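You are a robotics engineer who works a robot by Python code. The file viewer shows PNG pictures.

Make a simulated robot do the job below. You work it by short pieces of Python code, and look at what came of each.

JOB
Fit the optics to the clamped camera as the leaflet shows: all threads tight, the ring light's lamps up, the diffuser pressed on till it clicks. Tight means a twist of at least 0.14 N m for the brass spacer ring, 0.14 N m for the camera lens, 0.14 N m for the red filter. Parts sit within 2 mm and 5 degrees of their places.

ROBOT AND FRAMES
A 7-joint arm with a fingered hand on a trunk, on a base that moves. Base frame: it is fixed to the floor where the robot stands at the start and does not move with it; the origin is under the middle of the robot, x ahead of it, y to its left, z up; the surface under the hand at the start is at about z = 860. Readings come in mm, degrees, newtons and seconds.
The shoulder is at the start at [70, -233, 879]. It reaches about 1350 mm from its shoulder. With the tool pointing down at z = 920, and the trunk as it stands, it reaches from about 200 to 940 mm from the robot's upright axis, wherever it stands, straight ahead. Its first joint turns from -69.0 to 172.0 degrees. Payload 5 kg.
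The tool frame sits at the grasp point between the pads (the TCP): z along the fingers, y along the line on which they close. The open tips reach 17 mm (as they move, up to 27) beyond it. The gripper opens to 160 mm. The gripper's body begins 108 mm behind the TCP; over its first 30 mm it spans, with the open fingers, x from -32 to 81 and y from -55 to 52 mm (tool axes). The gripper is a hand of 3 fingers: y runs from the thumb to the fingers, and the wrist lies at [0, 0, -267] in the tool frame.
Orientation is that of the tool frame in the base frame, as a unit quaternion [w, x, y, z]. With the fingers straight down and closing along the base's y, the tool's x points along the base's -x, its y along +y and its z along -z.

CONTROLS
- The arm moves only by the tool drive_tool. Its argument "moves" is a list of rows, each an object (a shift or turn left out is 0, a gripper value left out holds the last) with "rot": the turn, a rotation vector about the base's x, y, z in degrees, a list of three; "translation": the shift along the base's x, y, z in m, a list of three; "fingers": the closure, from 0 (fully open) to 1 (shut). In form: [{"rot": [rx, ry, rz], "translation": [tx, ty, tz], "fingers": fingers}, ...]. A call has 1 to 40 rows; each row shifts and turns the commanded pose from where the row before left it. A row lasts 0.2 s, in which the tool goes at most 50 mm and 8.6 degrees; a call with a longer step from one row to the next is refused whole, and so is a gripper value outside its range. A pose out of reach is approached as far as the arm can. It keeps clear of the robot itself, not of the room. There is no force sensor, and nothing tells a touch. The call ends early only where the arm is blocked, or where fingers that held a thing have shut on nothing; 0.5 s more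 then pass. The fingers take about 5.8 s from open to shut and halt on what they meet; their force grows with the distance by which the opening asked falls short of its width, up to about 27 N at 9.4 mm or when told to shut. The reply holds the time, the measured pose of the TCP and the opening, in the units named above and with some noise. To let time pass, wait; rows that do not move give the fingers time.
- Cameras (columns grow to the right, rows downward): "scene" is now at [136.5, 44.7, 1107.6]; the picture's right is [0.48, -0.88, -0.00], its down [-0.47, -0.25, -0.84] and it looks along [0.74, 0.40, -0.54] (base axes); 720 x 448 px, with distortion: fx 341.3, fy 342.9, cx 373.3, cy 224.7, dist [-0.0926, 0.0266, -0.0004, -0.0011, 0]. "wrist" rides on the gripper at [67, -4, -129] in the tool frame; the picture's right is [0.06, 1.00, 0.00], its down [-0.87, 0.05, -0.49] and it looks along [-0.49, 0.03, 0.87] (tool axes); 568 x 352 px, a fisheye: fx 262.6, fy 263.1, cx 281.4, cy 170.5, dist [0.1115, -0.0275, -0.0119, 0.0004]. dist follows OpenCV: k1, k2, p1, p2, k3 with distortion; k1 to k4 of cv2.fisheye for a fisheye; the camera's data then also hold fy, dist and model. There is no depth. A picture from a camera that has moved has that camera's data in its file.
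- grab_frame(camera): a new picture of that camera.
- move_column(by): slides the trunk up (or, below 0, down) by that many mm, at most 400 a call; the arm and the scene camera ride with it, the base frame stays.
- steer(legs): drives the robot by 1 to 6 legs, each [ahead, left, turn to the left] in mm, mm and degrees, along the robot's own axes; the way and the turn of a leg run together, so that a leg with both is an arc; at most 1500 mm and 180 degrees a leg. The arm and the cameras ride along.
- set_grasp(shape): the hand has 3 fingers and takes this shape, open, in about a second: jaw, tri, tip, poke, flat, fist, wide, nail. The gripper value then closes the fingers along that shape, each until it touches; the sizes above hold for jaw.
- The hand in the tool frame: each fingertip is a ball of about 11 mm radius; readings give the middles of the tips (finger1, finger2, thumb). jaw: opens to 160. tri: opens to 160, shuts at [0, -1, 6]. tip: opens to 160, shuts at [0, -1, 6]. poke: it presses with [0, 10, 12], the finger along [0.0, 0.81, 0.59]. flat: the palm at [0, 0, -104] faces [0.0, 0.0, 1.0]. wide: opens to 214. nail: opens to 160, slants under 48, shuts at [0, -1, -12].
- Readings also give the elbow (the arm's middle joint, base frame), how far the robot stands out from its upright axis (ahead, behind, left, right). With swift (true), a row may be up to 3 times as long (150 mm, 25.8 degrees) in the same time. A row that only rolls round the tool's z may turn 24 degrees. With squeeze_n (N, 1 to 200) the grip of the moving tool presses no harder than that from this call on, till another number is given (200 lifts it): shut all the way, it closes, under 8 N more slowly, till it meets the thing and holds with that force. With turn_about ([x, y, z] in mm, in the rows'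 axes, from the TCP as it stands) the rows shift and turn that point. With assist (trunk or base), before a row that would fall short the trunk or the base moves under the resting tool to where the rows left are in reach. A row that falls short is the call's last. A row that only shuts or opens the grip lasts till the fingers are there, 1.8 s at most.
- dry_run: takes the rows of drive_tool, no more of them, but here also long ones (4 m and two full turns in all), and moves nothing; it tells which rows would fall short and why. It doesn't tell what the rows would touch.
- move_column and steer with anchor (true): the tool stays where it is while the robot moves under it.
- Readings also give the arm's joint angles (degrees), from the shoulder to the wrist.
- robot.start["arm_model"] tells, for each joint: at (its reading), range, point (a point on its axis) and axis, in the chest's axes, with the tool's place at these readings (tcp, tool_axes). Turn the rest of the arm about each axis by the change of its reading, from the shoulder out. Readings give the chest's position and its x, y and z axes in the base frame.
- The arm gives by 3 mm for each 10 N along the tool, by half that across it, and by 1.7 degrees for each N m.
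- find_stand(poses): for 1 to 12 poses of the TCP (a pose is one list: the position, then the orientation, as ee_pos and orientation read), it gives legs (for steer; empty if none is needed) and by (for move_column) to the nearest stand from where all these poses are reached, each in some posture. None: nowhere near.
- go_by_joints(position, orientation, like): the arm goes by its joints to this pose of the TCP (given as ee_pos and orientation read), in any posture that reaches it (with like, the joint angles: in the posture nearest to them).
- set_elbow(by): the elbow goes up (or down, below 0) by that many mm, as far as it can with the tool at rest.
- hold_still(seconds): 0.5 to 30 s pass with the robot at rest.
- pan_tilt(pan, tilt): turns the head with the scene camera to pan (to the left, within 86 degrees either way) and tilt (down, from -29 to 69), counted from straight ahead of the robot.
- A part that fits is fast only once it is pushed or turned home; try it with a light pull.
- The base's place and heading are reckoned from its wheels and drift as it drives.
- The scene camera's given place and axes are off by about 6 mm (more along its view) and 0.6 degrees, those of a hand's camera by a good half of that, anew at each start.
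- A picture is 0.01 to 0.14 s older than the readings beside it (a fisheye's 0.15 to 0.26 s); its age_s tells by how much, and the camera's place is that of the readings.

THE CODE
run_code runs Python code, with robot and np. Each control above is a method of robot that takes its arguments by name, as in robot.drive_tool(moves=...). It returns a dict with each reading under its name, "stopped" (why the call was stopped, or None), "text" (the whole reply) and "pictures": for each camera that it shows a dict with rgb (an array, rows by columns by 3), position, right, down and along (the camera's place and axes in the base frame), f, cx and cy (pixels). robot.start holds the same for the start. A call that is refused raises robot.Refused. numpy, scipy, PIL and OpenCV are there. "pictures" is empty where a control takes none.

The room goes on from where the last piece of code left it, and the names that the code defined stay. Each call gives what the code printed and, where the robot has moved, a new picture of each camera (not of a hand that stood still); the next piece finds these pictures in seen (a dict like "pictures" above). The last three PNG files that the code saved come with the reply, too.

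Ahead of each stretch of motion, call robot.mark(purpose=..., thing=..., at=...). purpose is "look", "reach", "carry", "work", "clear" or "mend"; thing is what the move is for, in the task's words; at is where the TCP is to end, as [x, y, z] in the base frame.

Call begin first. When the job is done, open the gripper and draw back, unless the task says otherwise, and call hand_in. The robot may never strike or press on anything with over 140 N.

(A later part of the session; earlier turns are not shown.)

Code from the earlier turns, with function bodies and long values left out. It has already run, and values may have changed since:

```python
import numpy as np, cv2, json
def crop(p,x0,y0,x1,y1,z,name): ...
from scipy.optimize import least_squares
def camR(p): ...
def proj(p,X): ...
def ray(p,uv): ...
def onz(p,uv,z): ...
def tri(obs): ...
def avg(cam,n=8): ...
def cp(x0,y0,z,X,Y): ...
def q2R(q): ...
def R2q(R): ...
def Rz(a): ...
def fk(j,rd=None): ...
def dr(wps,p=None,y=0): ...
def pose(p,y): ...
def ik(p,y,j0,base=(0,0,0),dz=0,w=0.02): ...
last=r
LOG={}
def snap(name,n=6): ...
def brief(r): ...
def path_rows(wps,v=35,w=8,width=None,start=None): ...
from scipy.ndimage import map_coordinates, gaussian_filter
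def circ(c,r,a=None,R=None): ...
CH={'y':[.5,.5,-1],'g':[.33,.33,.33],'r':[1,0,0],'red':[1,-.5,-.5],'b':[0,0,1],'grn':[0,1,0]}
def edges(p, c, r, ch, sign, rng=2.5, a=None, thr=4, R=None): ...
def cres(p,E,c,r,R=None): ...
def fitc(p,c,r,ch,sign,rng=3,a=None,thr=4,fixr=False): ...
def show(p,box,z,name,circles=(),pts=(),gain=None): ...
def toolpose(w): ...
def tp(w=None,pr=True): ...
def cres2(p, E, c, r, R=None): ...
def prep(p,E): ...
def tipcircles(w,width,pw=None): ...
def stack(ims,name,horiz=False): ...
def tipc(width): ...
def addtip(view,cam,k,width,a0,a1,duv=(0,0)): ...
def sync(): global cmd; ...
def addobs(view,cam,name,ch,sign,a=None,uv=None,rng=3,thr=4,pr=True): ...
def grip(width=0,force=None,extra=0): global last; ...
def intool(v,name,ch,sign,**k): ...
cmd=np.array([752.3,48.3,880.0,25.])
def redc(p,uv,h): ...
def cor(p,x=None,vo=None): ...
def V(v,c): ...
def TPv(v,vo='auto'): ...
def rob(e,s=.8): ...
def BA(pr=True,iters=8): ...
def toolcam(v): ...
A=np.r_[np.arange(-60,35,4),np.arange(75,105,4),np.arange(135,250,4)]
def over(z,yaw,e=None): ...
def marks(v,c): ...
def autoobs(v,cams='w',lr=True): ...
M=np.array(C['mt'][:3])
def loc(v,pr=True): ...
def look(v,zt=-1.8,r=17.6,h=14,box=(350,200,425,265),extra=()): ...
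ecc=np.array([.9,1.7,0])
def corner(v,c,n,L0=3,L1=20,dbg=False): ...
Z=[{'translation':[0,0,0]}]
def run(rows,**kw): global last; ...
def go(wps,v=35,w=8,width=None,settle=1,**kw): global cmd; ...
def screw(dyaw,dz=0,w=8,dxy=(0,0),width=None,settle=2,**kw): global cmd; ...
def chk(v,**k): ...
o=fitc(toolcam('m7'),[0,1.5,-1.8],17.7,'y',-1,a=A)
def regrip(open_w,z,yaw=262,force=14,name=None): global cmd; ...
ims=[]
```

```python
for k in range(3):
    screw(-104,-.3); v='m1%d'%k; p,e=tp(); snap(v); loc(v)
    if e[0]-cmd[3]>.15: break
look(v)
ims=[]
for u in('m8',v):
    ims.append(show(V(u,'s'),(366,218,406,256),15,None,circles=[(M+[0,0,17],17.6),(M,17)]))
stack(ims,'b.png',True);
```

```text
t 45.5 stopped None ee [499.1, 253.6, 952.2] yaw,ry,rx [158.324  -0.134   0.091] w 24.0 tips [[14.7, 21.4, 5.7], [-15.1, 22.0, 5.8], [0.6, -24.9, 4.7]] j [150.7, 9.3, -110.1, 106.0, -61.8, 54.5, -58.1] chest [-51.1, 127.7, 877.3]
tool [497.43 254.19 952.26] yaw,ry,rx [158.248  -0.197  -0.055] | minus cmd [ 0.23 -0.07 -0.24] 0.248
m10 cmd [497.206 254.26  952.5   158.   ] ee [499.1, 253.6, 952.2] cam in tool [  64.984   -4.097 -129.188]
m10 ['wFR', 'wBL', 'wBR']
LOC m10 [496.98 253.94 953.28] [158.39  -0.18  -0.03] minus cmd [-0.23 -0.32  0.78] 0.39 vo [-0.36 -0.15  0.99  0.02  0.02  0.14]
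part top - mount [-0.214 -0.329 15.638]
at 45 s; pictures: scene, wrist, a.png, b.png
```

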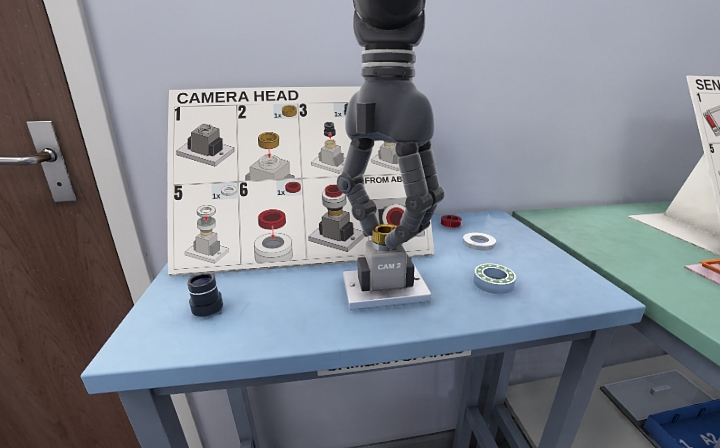

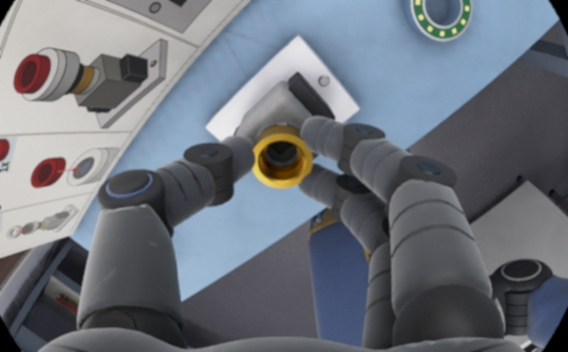

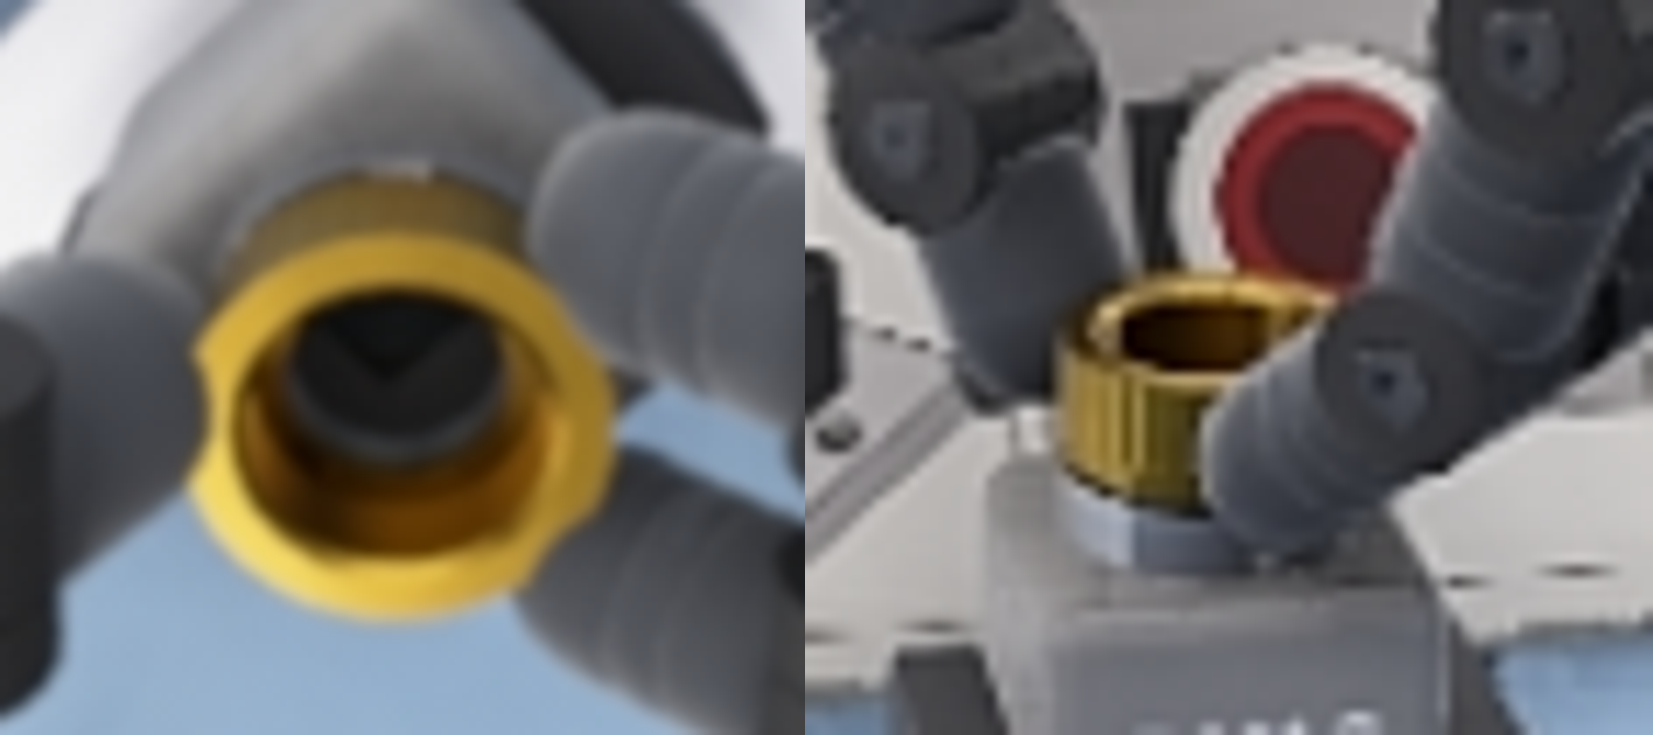

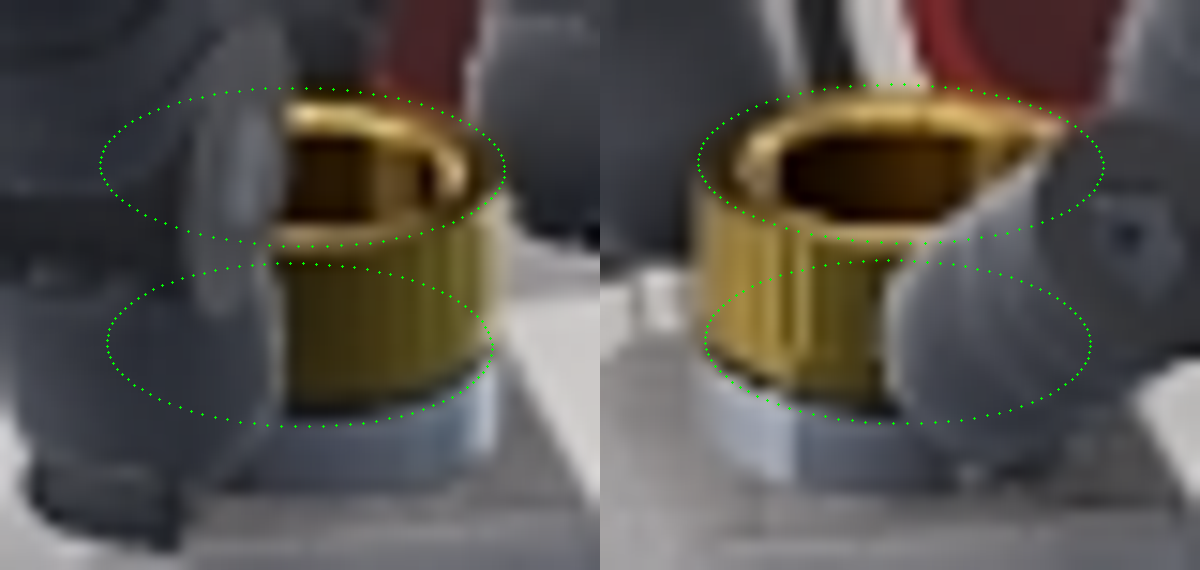

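```python
screw(-104,-.3); v='m11'; p,e=tp(); snap(v); loc(v)
def grid(vs,c,box,z,name,n=4,**k):
    ims=[show(V(u,c),box,z,None,**k) for u in vs]
    stack([stack(ims[i:i+n],None,True) for i in range(0,len(ims),n)],name)
grid(['m4','m5','m6','m9','m10','m11'],'w',(240,112,326,198),6,'a.png',3)
grid(['m4','m5','m6','m9','m10','m11'],'s',(366,218,406,256),13,'b.png',3)
```

```text
t 48.5 stopped None ee [497.4, 250.3, 951.8] yaw,ry,rx [54.001  0.256 -0.002] w 24.1 tips [[15.0, 21.9, 6.0], [-14.7, 23.0, 6.1], [0.0, -24.6, 5.7]] j [146.0, 10.5, -104.2, 105.2, -70.5, 52.1, 43.1] chest [-50.8, 126.2, 879.1]
tool [497.62 249.99 953.49] yaw,ry,rx [53.931  0.306  0.079] | minus cmd [ 1.04 -1.3   1.29] -0.069
m11 cmd [496.581 251.293 952.2    54.   ] ee [497.4, 250.3, 951.8] cam in tool [  67.21    -4.474 -130.639]
m11 ['wFR', 'wBR']
LOC m11 [496.99 250.66 953.48] [53.97  0.33  0.1 ] minus cmd [ 0.41 -0.64  1.28] -0.03 vo [-0.55  0.6  -0.02  0.02  0.02  0.04]
at 49 s; pictures: scene, wrist, a.png, b.png
```

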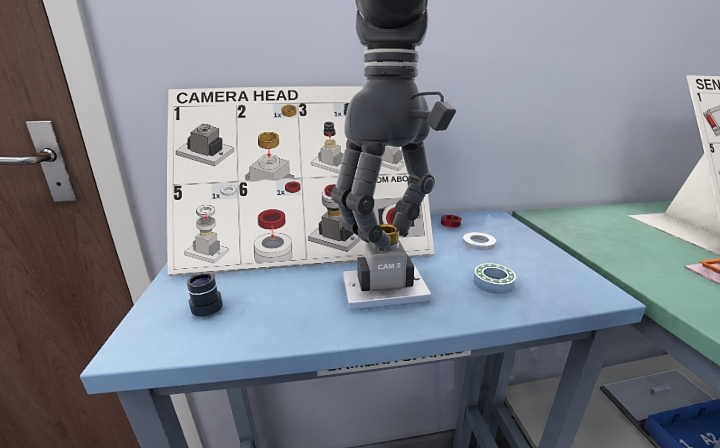

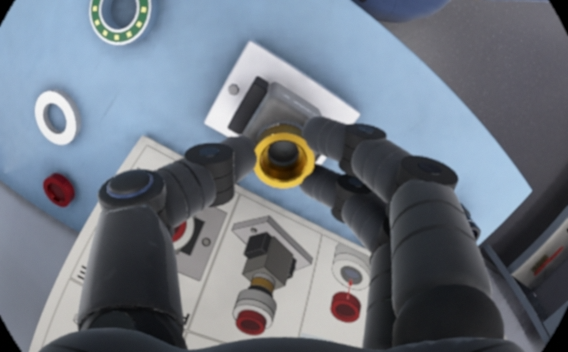

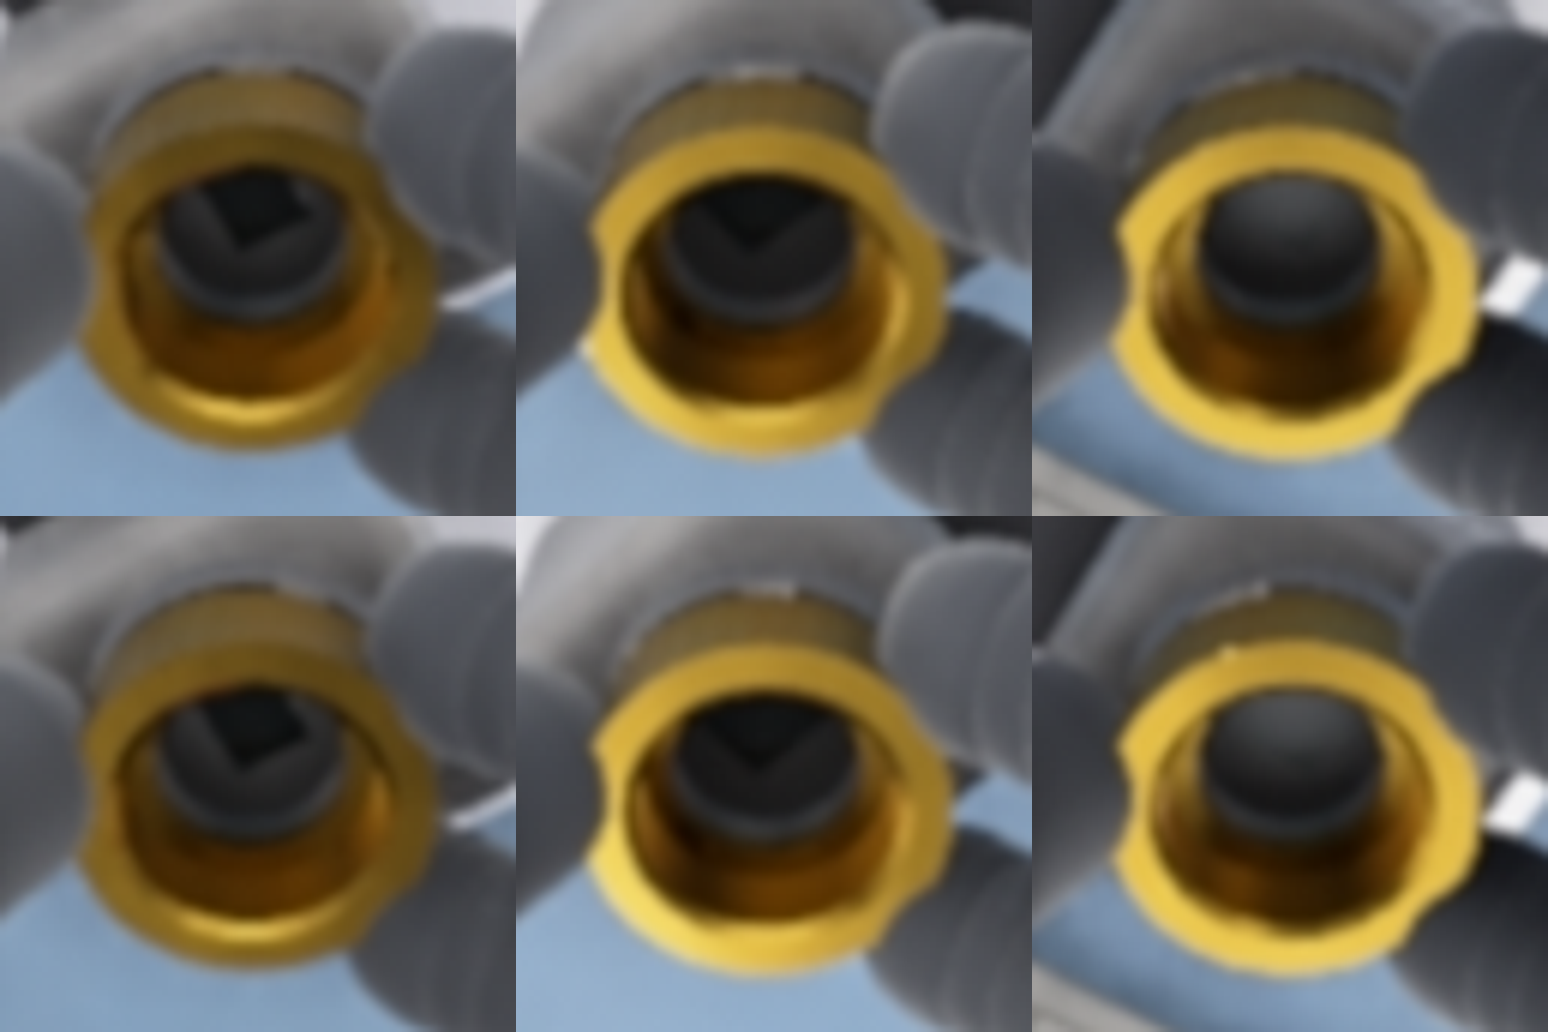

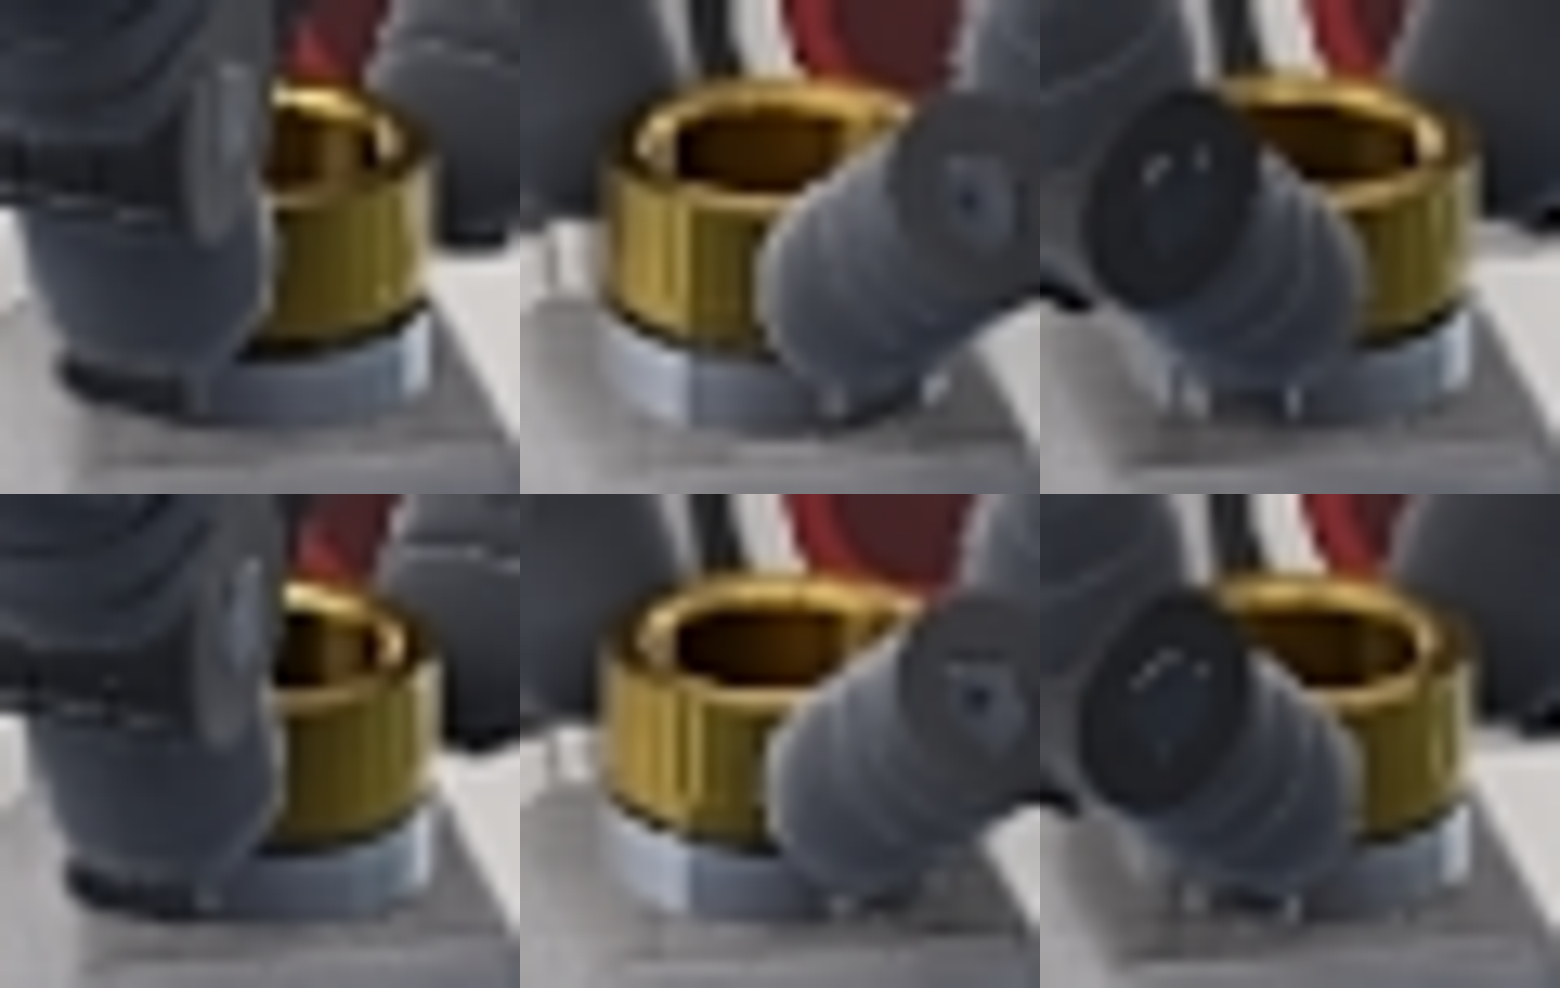

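```python
def shift(a,b,box,ch='g',x0=(0,0),sm=.6):
    A_=gaussian_filter(a['img']@np.array(CH[ch]),sm);B_=gaussian_filter(b['img']@np.array(CH[ch]),sm)
    yy,xx=np.mgrid[box[1]:box[3],box[0]:box[2]]; T=A_[yy,xx].ravel(); T=(T-T.mean())/T.std()
    def f(d):
        U=map_coordinates(B_,[yy+d[1],xx+d[0]],order=3).ravel(); return (U-U.mean())/U.std()-T
    o=least_squares(f,np.array(x0,float)+1e-2,diff_step=None,x_scale=1); return o.x.round(2),round(float(np.sqrt(np.mean(o.fun**2))),2)
for a,b,boxes in(('m4','m9',[(388,223,398,238),(389,241,398,248)]),('m4','m8',[(388,223,398,238),(389,241,398,248)]),('m5','m10',[(374,223,385,237),(374,240,383,248)]),('m6','m11',[(389,223,398,232),(393,240,398,248)])):
    ref=shift(LOG[a]['s'],LOG[b]['s'],(372,256,410,285))
    print(a,b,'ref',ref,[shift(LOG[a]['s'],LOG[b]['s'],bx,'y') for bx in boxes])
for v in('m4','m6','m7','m8','m9','m10','m11'):
    q=V(v,'w'); y=LOG[v]['cmd'][3]
    o=fitc(q,M+[0,0,16.5],17.6,'y',-1,a=A+y); d=Rz(-y)@(o[0]-M); print(v,y,d[:2],round(o[1],2),'height',round(16.5+d[0]*1.93,2))
```

```text
m4 m9 ref (array([0.3 , 0.06]), 0.1) [(array([0.59, 0.31]), 0.26), (array([0.34, 0.29]), 0.07)]
m4 m8 ref (array([0.24, 0.14]), 0.16) [(array([0.86, 0.6 ]), 0.37), (array([-0.04,  0.34]), 0.05)]
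m5 m10 ref (array([ 0.15, -0.42]), 0.12) [(array([ 0.06, -0.1 ]), 0.25), (array([ 0.18, -0.15]), 0.04)]
m6 m11 ref (array([-0.16,  0.03]), 0.09) [(array([-0.27,  0.32]), 0.11), (array([-0.08,  0.32]), 0.03)]
m4 262.0 [ 0.729 -0.168] 17.3 height 17.91
m6 54.0 [0.208 0.005] 17.57 height 16.9
m7 -66.0 [ 0.011 -0.146] 17.36 height 16.52
m8 262.0 [ 0.202 -0.53 ] 17.13 height 16.89
m9 262.0 [ 0.327 -0.372] 17.21 height 17.13
m10 158.0 [0.742 0.255] 17.49 height 17.93
m11 54.0 [0.213 0.149] 17.65 height 16.91
at 49 s; pictures: none, as the robot has not moved
```

```python
screw(-120,0); v='m12'; p,e=tp(); snap(v); loc(v)
print(shift(LOG['m7']['s'],LOG[v]['s'],(372,256,410,285)),shift(LOG['m7']['s'],LOG[v]['s'],(373,238,379,247),'y'))
grid(['m7','m12'],'w',(200,100,370,220),4.5,'a.png',3)
grid(['m7','m12'],'s',(366,218,406,256),15,'b.png',3)
```

```text
t 52.1 stopped None ee [496.1, 253.4, 952.5] yaw,ry,rx [-65.918   0.034   0.159] w 24.8 tips [[15.8, 20.8, 6.2], [-15.4, 20.9, 6.3], [0.3, -24.7, 4.9]] j [144.7, 10.7, -102.3, 105.2, -72.5, 51.2, 162.8] chest [-51.1, 126.3, 879.2]
tool [495.07 252.56 952.73] yaw,ry,rx [-65.945   0.086   0.316] | minus cmd [ 1.25 -0.59  0.53] 0.055
m12 cmd [493.815 253.151 952.2   -66.   ] ee [496.1, 253.4, 952.5] cam in tool [  66.286   -5.289 -129.42 ]
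m12 ['wFL', 'wBL']
LOC m12 [493.88 252.64 952.88] [-65.96   0.13   0.32] minus cmd [ 0.06 -0.51  0.68] 0.04 vo [-1.09  0.08  0.18  0.    0.04 -0.01]
(array([-0.02, -0.  ]), 0.05) (array([0.09, 0.33]), 0.04)
at 52 s; pictures: scene, wrist, a.png, b.png
```

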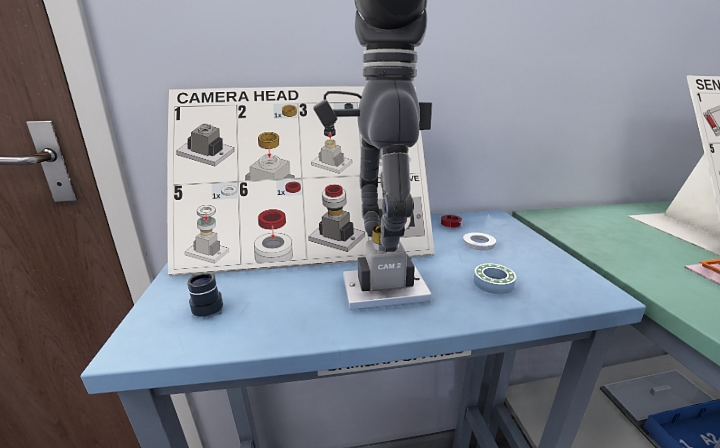

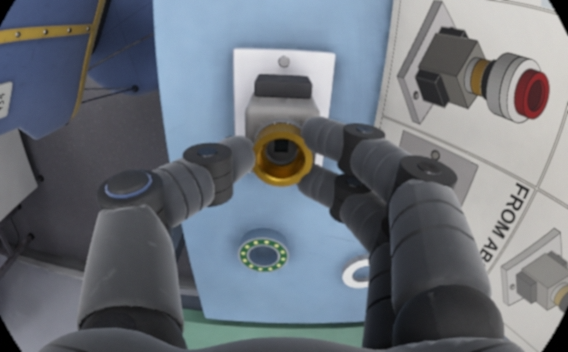

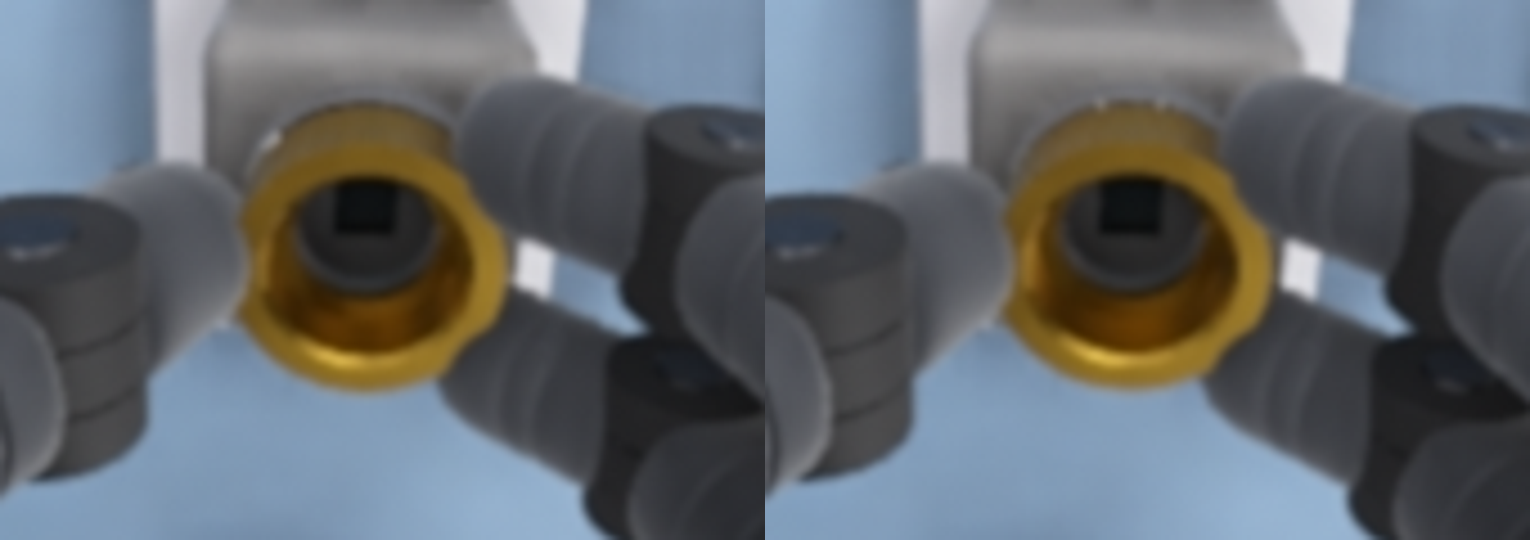

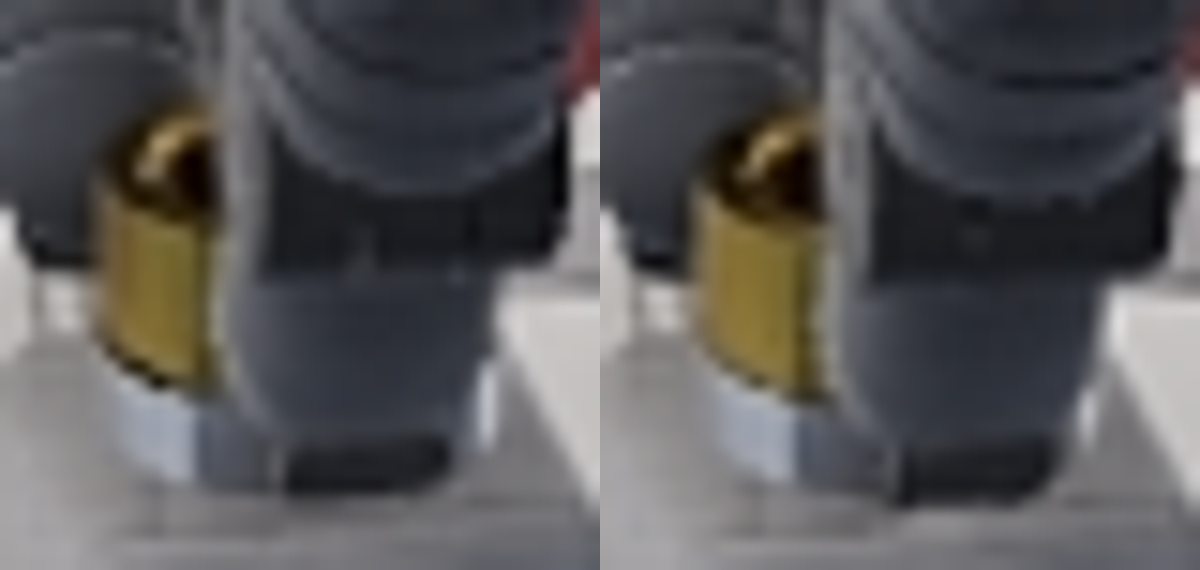

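```python
regrip(44,952.2,name='m13'); snap('m14'); loc('m14')
screw(-104,-.2); v='m15'; p,e=tp(); snap(v); loc(v)
for a,b,boxes in(('m9','m14',[(388,223,398,238),(389,241,398,248)]),('m10','m15',[(374,223,385,237),(374,240,383,248)])):
    ref=shift(LOG[a]['s'],LOG[b]['s'],(372,256,410,285))
    print(a,b,'ref',ref,[shift(LOG[a]['s'],LOG[b]['s'],bx,'y') for bx in boxes])
grid(['m9','m10','m14','m15'],'w',(200,100,370,220),4.5,'a.png',2)
grid(['m9','m10','m14','m15'],'s',(366,218,406,256),15,'b.png',2)
```

```text
t 56.9 stopped None ee [496.6, 252.8, 952.4] yaw,ry,rx [-97.866   0.151   0.173] w 43.3 tips [[14.5, 31.8, 5.9], [-15.6, 32.7, 6.1], [-0.3, -34.8, 4.9]] j [169.2, -0.6, -136.4, 109.0, -14.8, 61.8, -141.9] chest [-51.6, 125.2, 878.3]
m13 cmd [494.176 254.148 952.2   262.   ] ee [496.6, 252.8, 952.4] cam in tool [  67.475   -6.235 -130.205]
m13 ['wFL', 'wBL', 'wLR']
LOC m13 [495.07 253.01 952.24] [262.05  -0.18   0.19] minus cmd [ 0.9  -1.13  0.04] 0.05 vo [-0.02 -0.61 -1.32 -0.01  0.02 -0.01]
t 58.5 stopped None ee [496.4, 252.9, 951.9] yaw,ry,rx [-97.866   0.151   0.173] w 24.9 tips [[15.4, 21.3, 6.8], [-14.5, 22.2, 5.8], [-0.2, -24.7, 4.9]] j [169.2, -0.6, -136.4, 109.1, -14.8, 61.7, -141.8] chest [-51.6, 125.2, 878.3]
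m14 cmd [494.176 254.148 952.2   262.   ] ee [496.4, 252.9, 951.9] cam in tool [  67.881   -5.483 -130.206]
m14 ['wFL', 'wBL', 'wLR']
LOC m14 [493.97 253.56 952.42] [261.92  -0.02   0.22] minus cmd [-0.2  -0.59  0.22] -0.08 vo [-1.21 -0.53 -0.63  0.    0.04 -0.06]
t 61.5 stopped None ee [498.9, 252.7, 952.7] yaw,ry,rx [158.324   0.091   0.134] w 24.0 tips [[15.4, 21.3, 6.8], [-14.5, 22.2, 5.8], [-0.2, -24.7, 4.9]] j [150.7, 9.3, -110.2, 106.0, -61.6, 54.8, -58.0] chest [-50.4, 125.0, 879.7]
tool [496.75 252.38 954.11] yaw,ry,rx [158.256   0.061   0.122] | minus cmd [-0.46 -1.88  2.11] 0.256
m15 cmd [497.206 254.26  952.    158.   ] ee [498.9, 252.7, 952.7] cam in tool [  65.047   -2.831 -130.448]
m15 ['wFR', 'wBL', 'wBR']
LOC m15 [496.94 253.08 953.48] [158.34   0.04   0.17] minus cmd [-0.26 -1.18  1.48] 0.34 vo [ 0.19  0.7  -0.63  0.04 -0.02  0.08]
m9 m14 ref (array([-0.03,  0.17]), 0.07) [(array([-0.08,  0.72]), 0.21), (array([-0.11,  0.45]), 0.04)]
m10 m15 ref (array([0.05, 0.37]), 0.09) [(array([0.04, 0.91]), 0.13), (array([0.06, 0.7 ]), 0.03)]
at 62 s; pictures: scene, wrist, a.png, b.png
```

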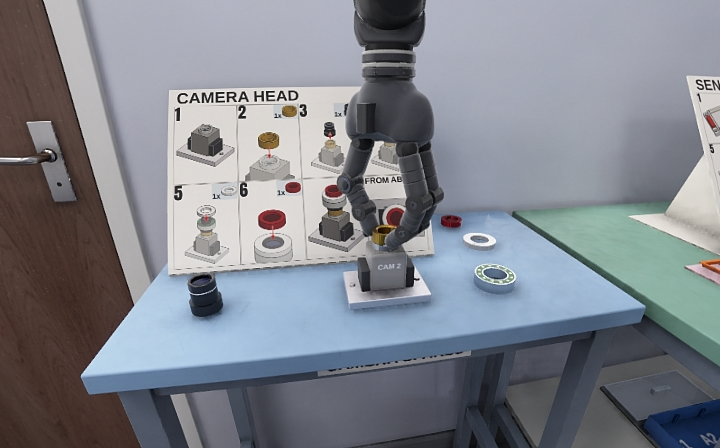

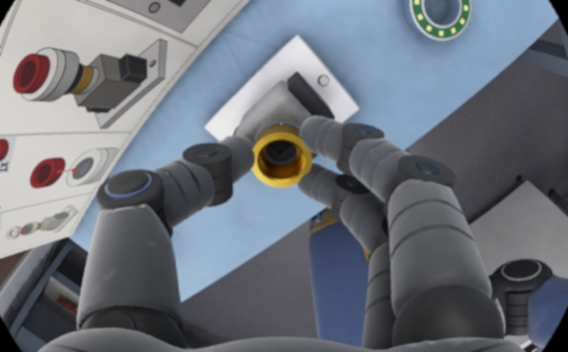

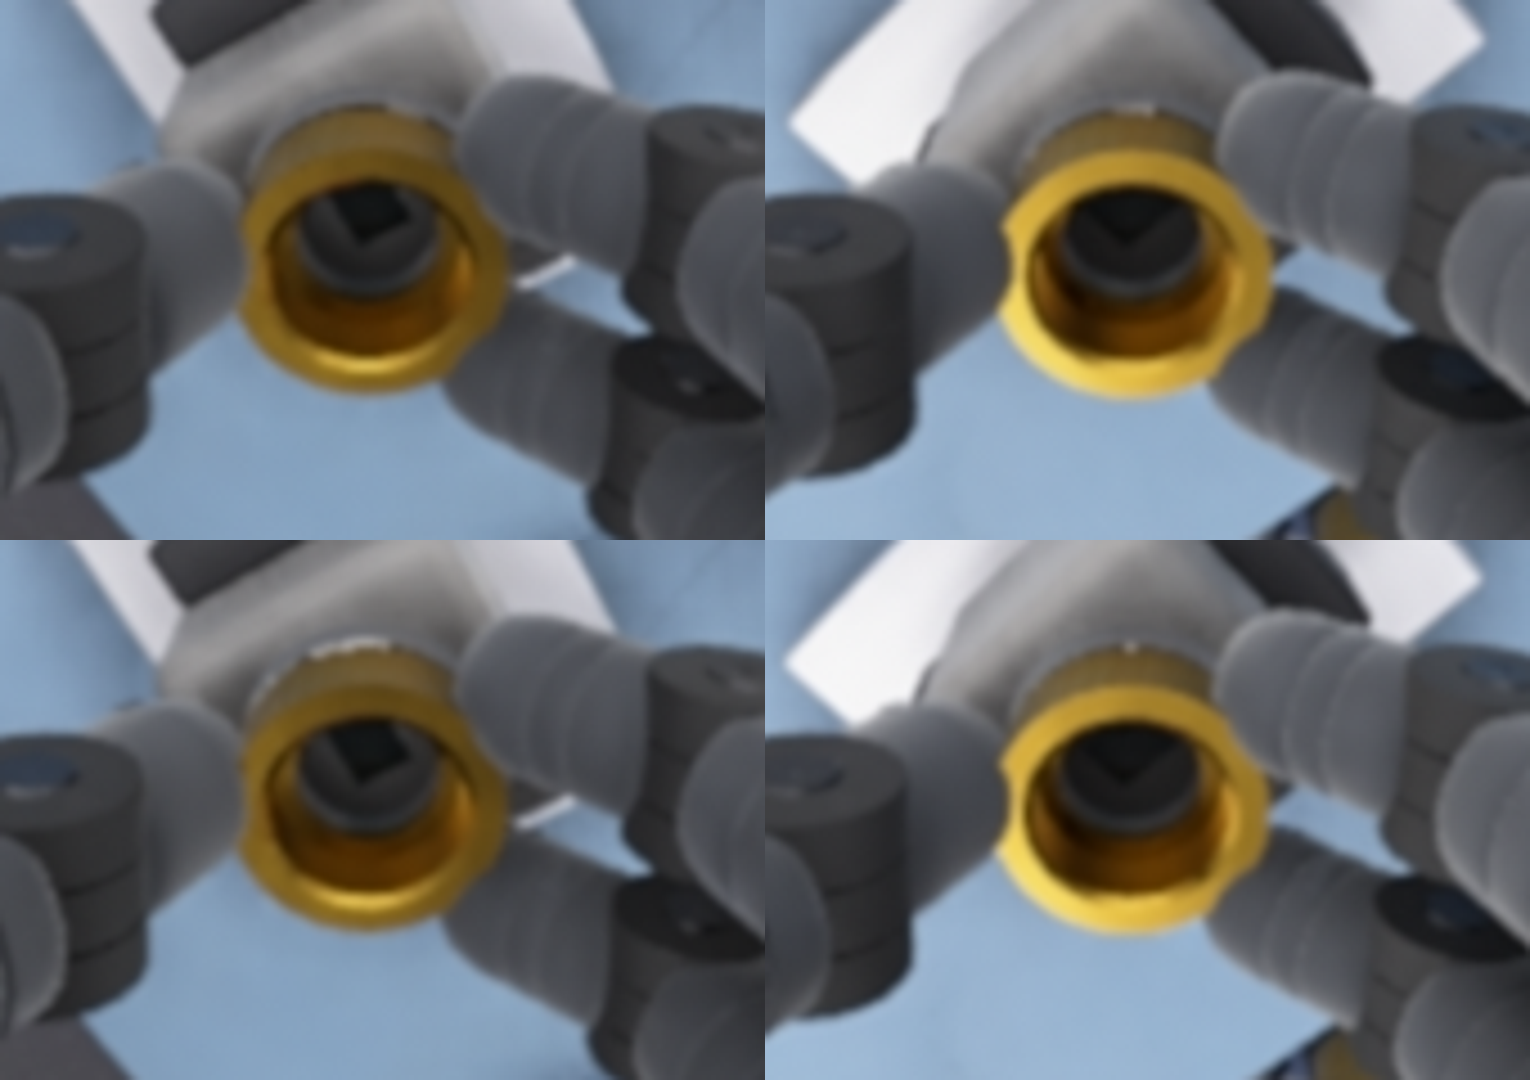

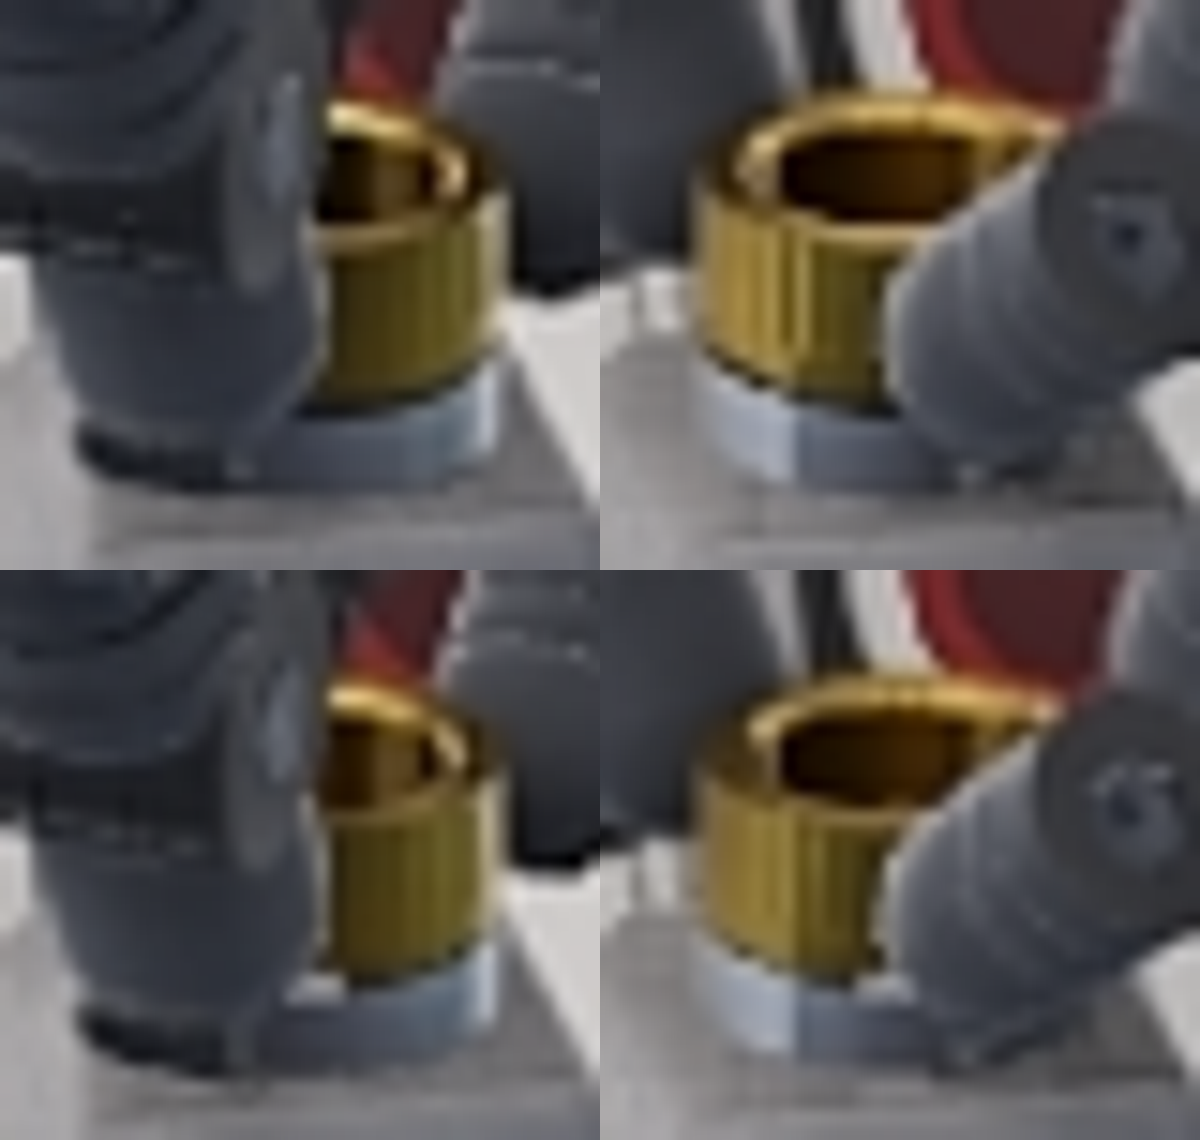

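```python
screw(-104,-.2); v='m16'; p,e=tp(); snap(v); loc(v)
for a,b,boxes in(('m11','m16',[(389,223,398,232),(393,240,398,248)]),):
    ref=shift(LOG[a]['s'],LOG[b]['s'],(372,256,410,285))
    print(a,b,'ref',ref,[shift(LOG[a]['s'],LOG[b]['s'],bx,'y') for bx in boxes])
grid(['m11','m16'],'w',(200,100,370,220),4.5,'a.png',2)
grid(['m11','m16'],'s',(366,218,406,256),15,'b.png',2)
```

```text
t 64.7 stopped None ee [498.7, 250.4, 952.9] yaw,ry,rx [54.001  0.41   0.048] w 23.5 tips [[14.5, 22.4, 5.9], [-14.7, 23.2, 5.4], [0.0, -23.5, 5.1]] j [146.1, 10.3, -104.5, 105.0, -70.3, 52.4, 43.0] chest [-51.5, 126.6, 877.9]
tool [497.63 250.6  953.37] yaw,ry,rx [53.775  0.503  0.082] | minus cmd [ 1.05 -0.7   1.57] -0.225
m16 cmd [496.581 251.293 951.8    54.   ] ee [498.7, 250.4, 952.9] cam in tool [  67.423   -2.967 -129.484]
m16 ['wFR', 'wBR']
LOC m16 [497.85 250.68 953.39] [53.82  0.5   0.08] minus cmd [ 1.27 -0.61  1.59] -0.18 vo [ 0.25  0.06  0.02  0.   -0.01  0.05]
m11 m16 ref (array([ 0.07, -0.04]), 0.07) [(array([0.22, 0.65]), 0.1), (array([0.14, 0.03]), 0.04)]
at 65 s; pictures: scene, wrist, a.png, b.png
```

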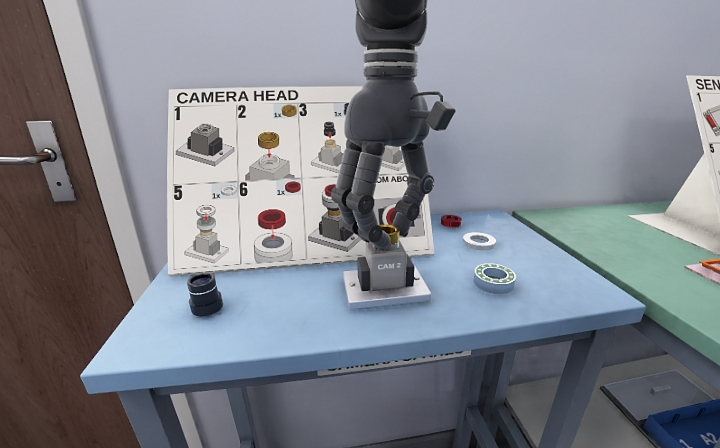

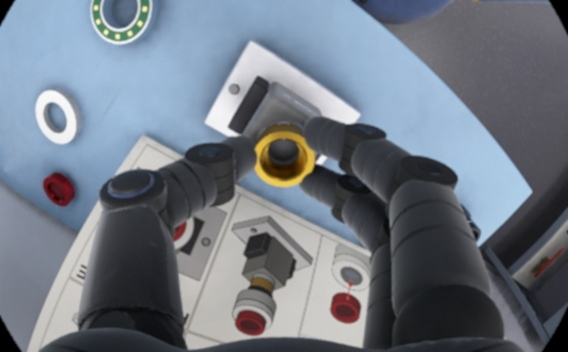

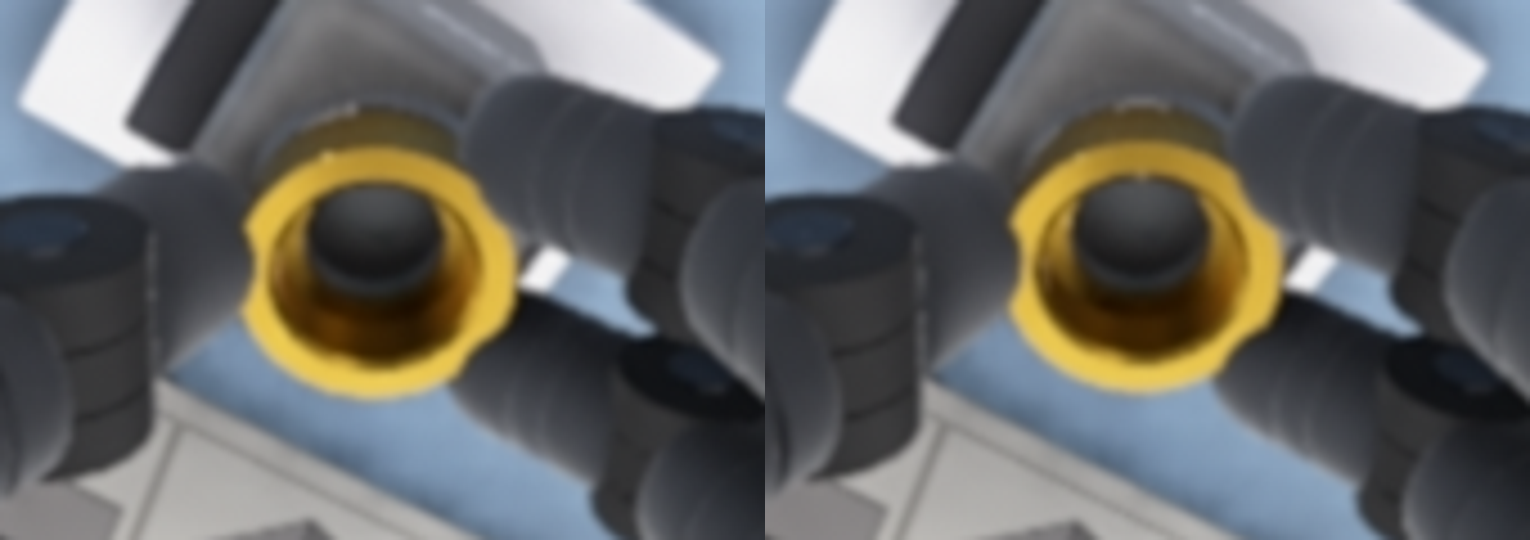

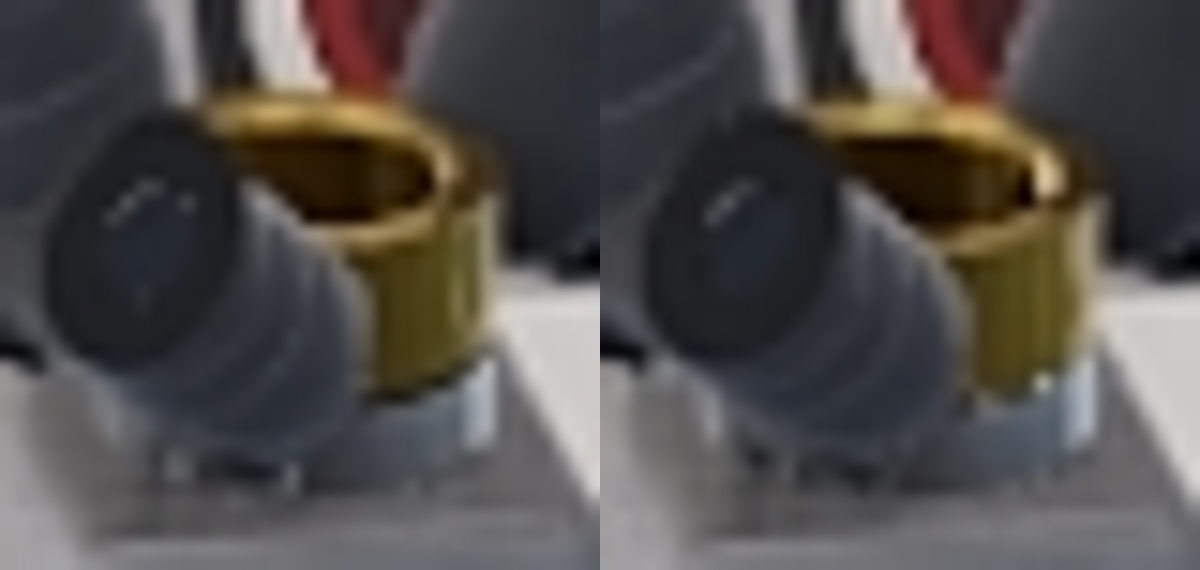

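```python
screw(-120,0); v='m17'; p,e=tp(); snap(v); loc(v)
for a in('m7','m12'): print(shift(LOG[a]['s'],LOG[v]['s'],(372,256,410,285)),shift(LOG[a]['s'],LOG[v]['s'],(373,225,379,236),'y'))
grid(['m12','m17'],'w',(200,100,370,220),4.5,'a.png',3)
grid(['m12','m17'],'s',(366,218,406,256),15,'b.png',3)
```

```text
t 68.1 stopped None ee [494.2, 252.4, 953.0] yaw,ry,rx [-65.919   0.164   0.379] w 23.5 tips [[14.5, 22.4, 5.9], [-15.5, 22.2, 6.0], [0.0, -23.5, 5.1]] j [144.2, 10.9, -101.7, 105.3, -73.0, 51.0, 163.0] chest [-50.8, 126.7, 877.7]
tool [493.77 251.18 952.75] yaw,ry,rx [-66.097   0.148   0.362] | minus cmd [-0.04 -1.97  0.95] -0.097
m17 cmd [493.815 253.151 951.8   -66.   ] ee [494.2, 252.4, 953.0] cam in tool [  66.125   -4.695 -128.727]
m17 ['wFL', 'wBL']
LOC m17 [493.48 252.22 952.78] [-66.1    0.16   0.4 ] minus cmd [-0.34 -0.93  0.98] -0.1 vo [-0.27  0.96  0.08  0.04  0.01  0.  ]
(array([-0.2 ,  0.33]), 0.11) (array([-0.47,  1.27]), 0.28)
(array([-0.19,  0.36]), 0.12) (array([-0.34,  0.91]), 0.14)
at 68 s; pictures: scene, wrist, a.png, b.png
```

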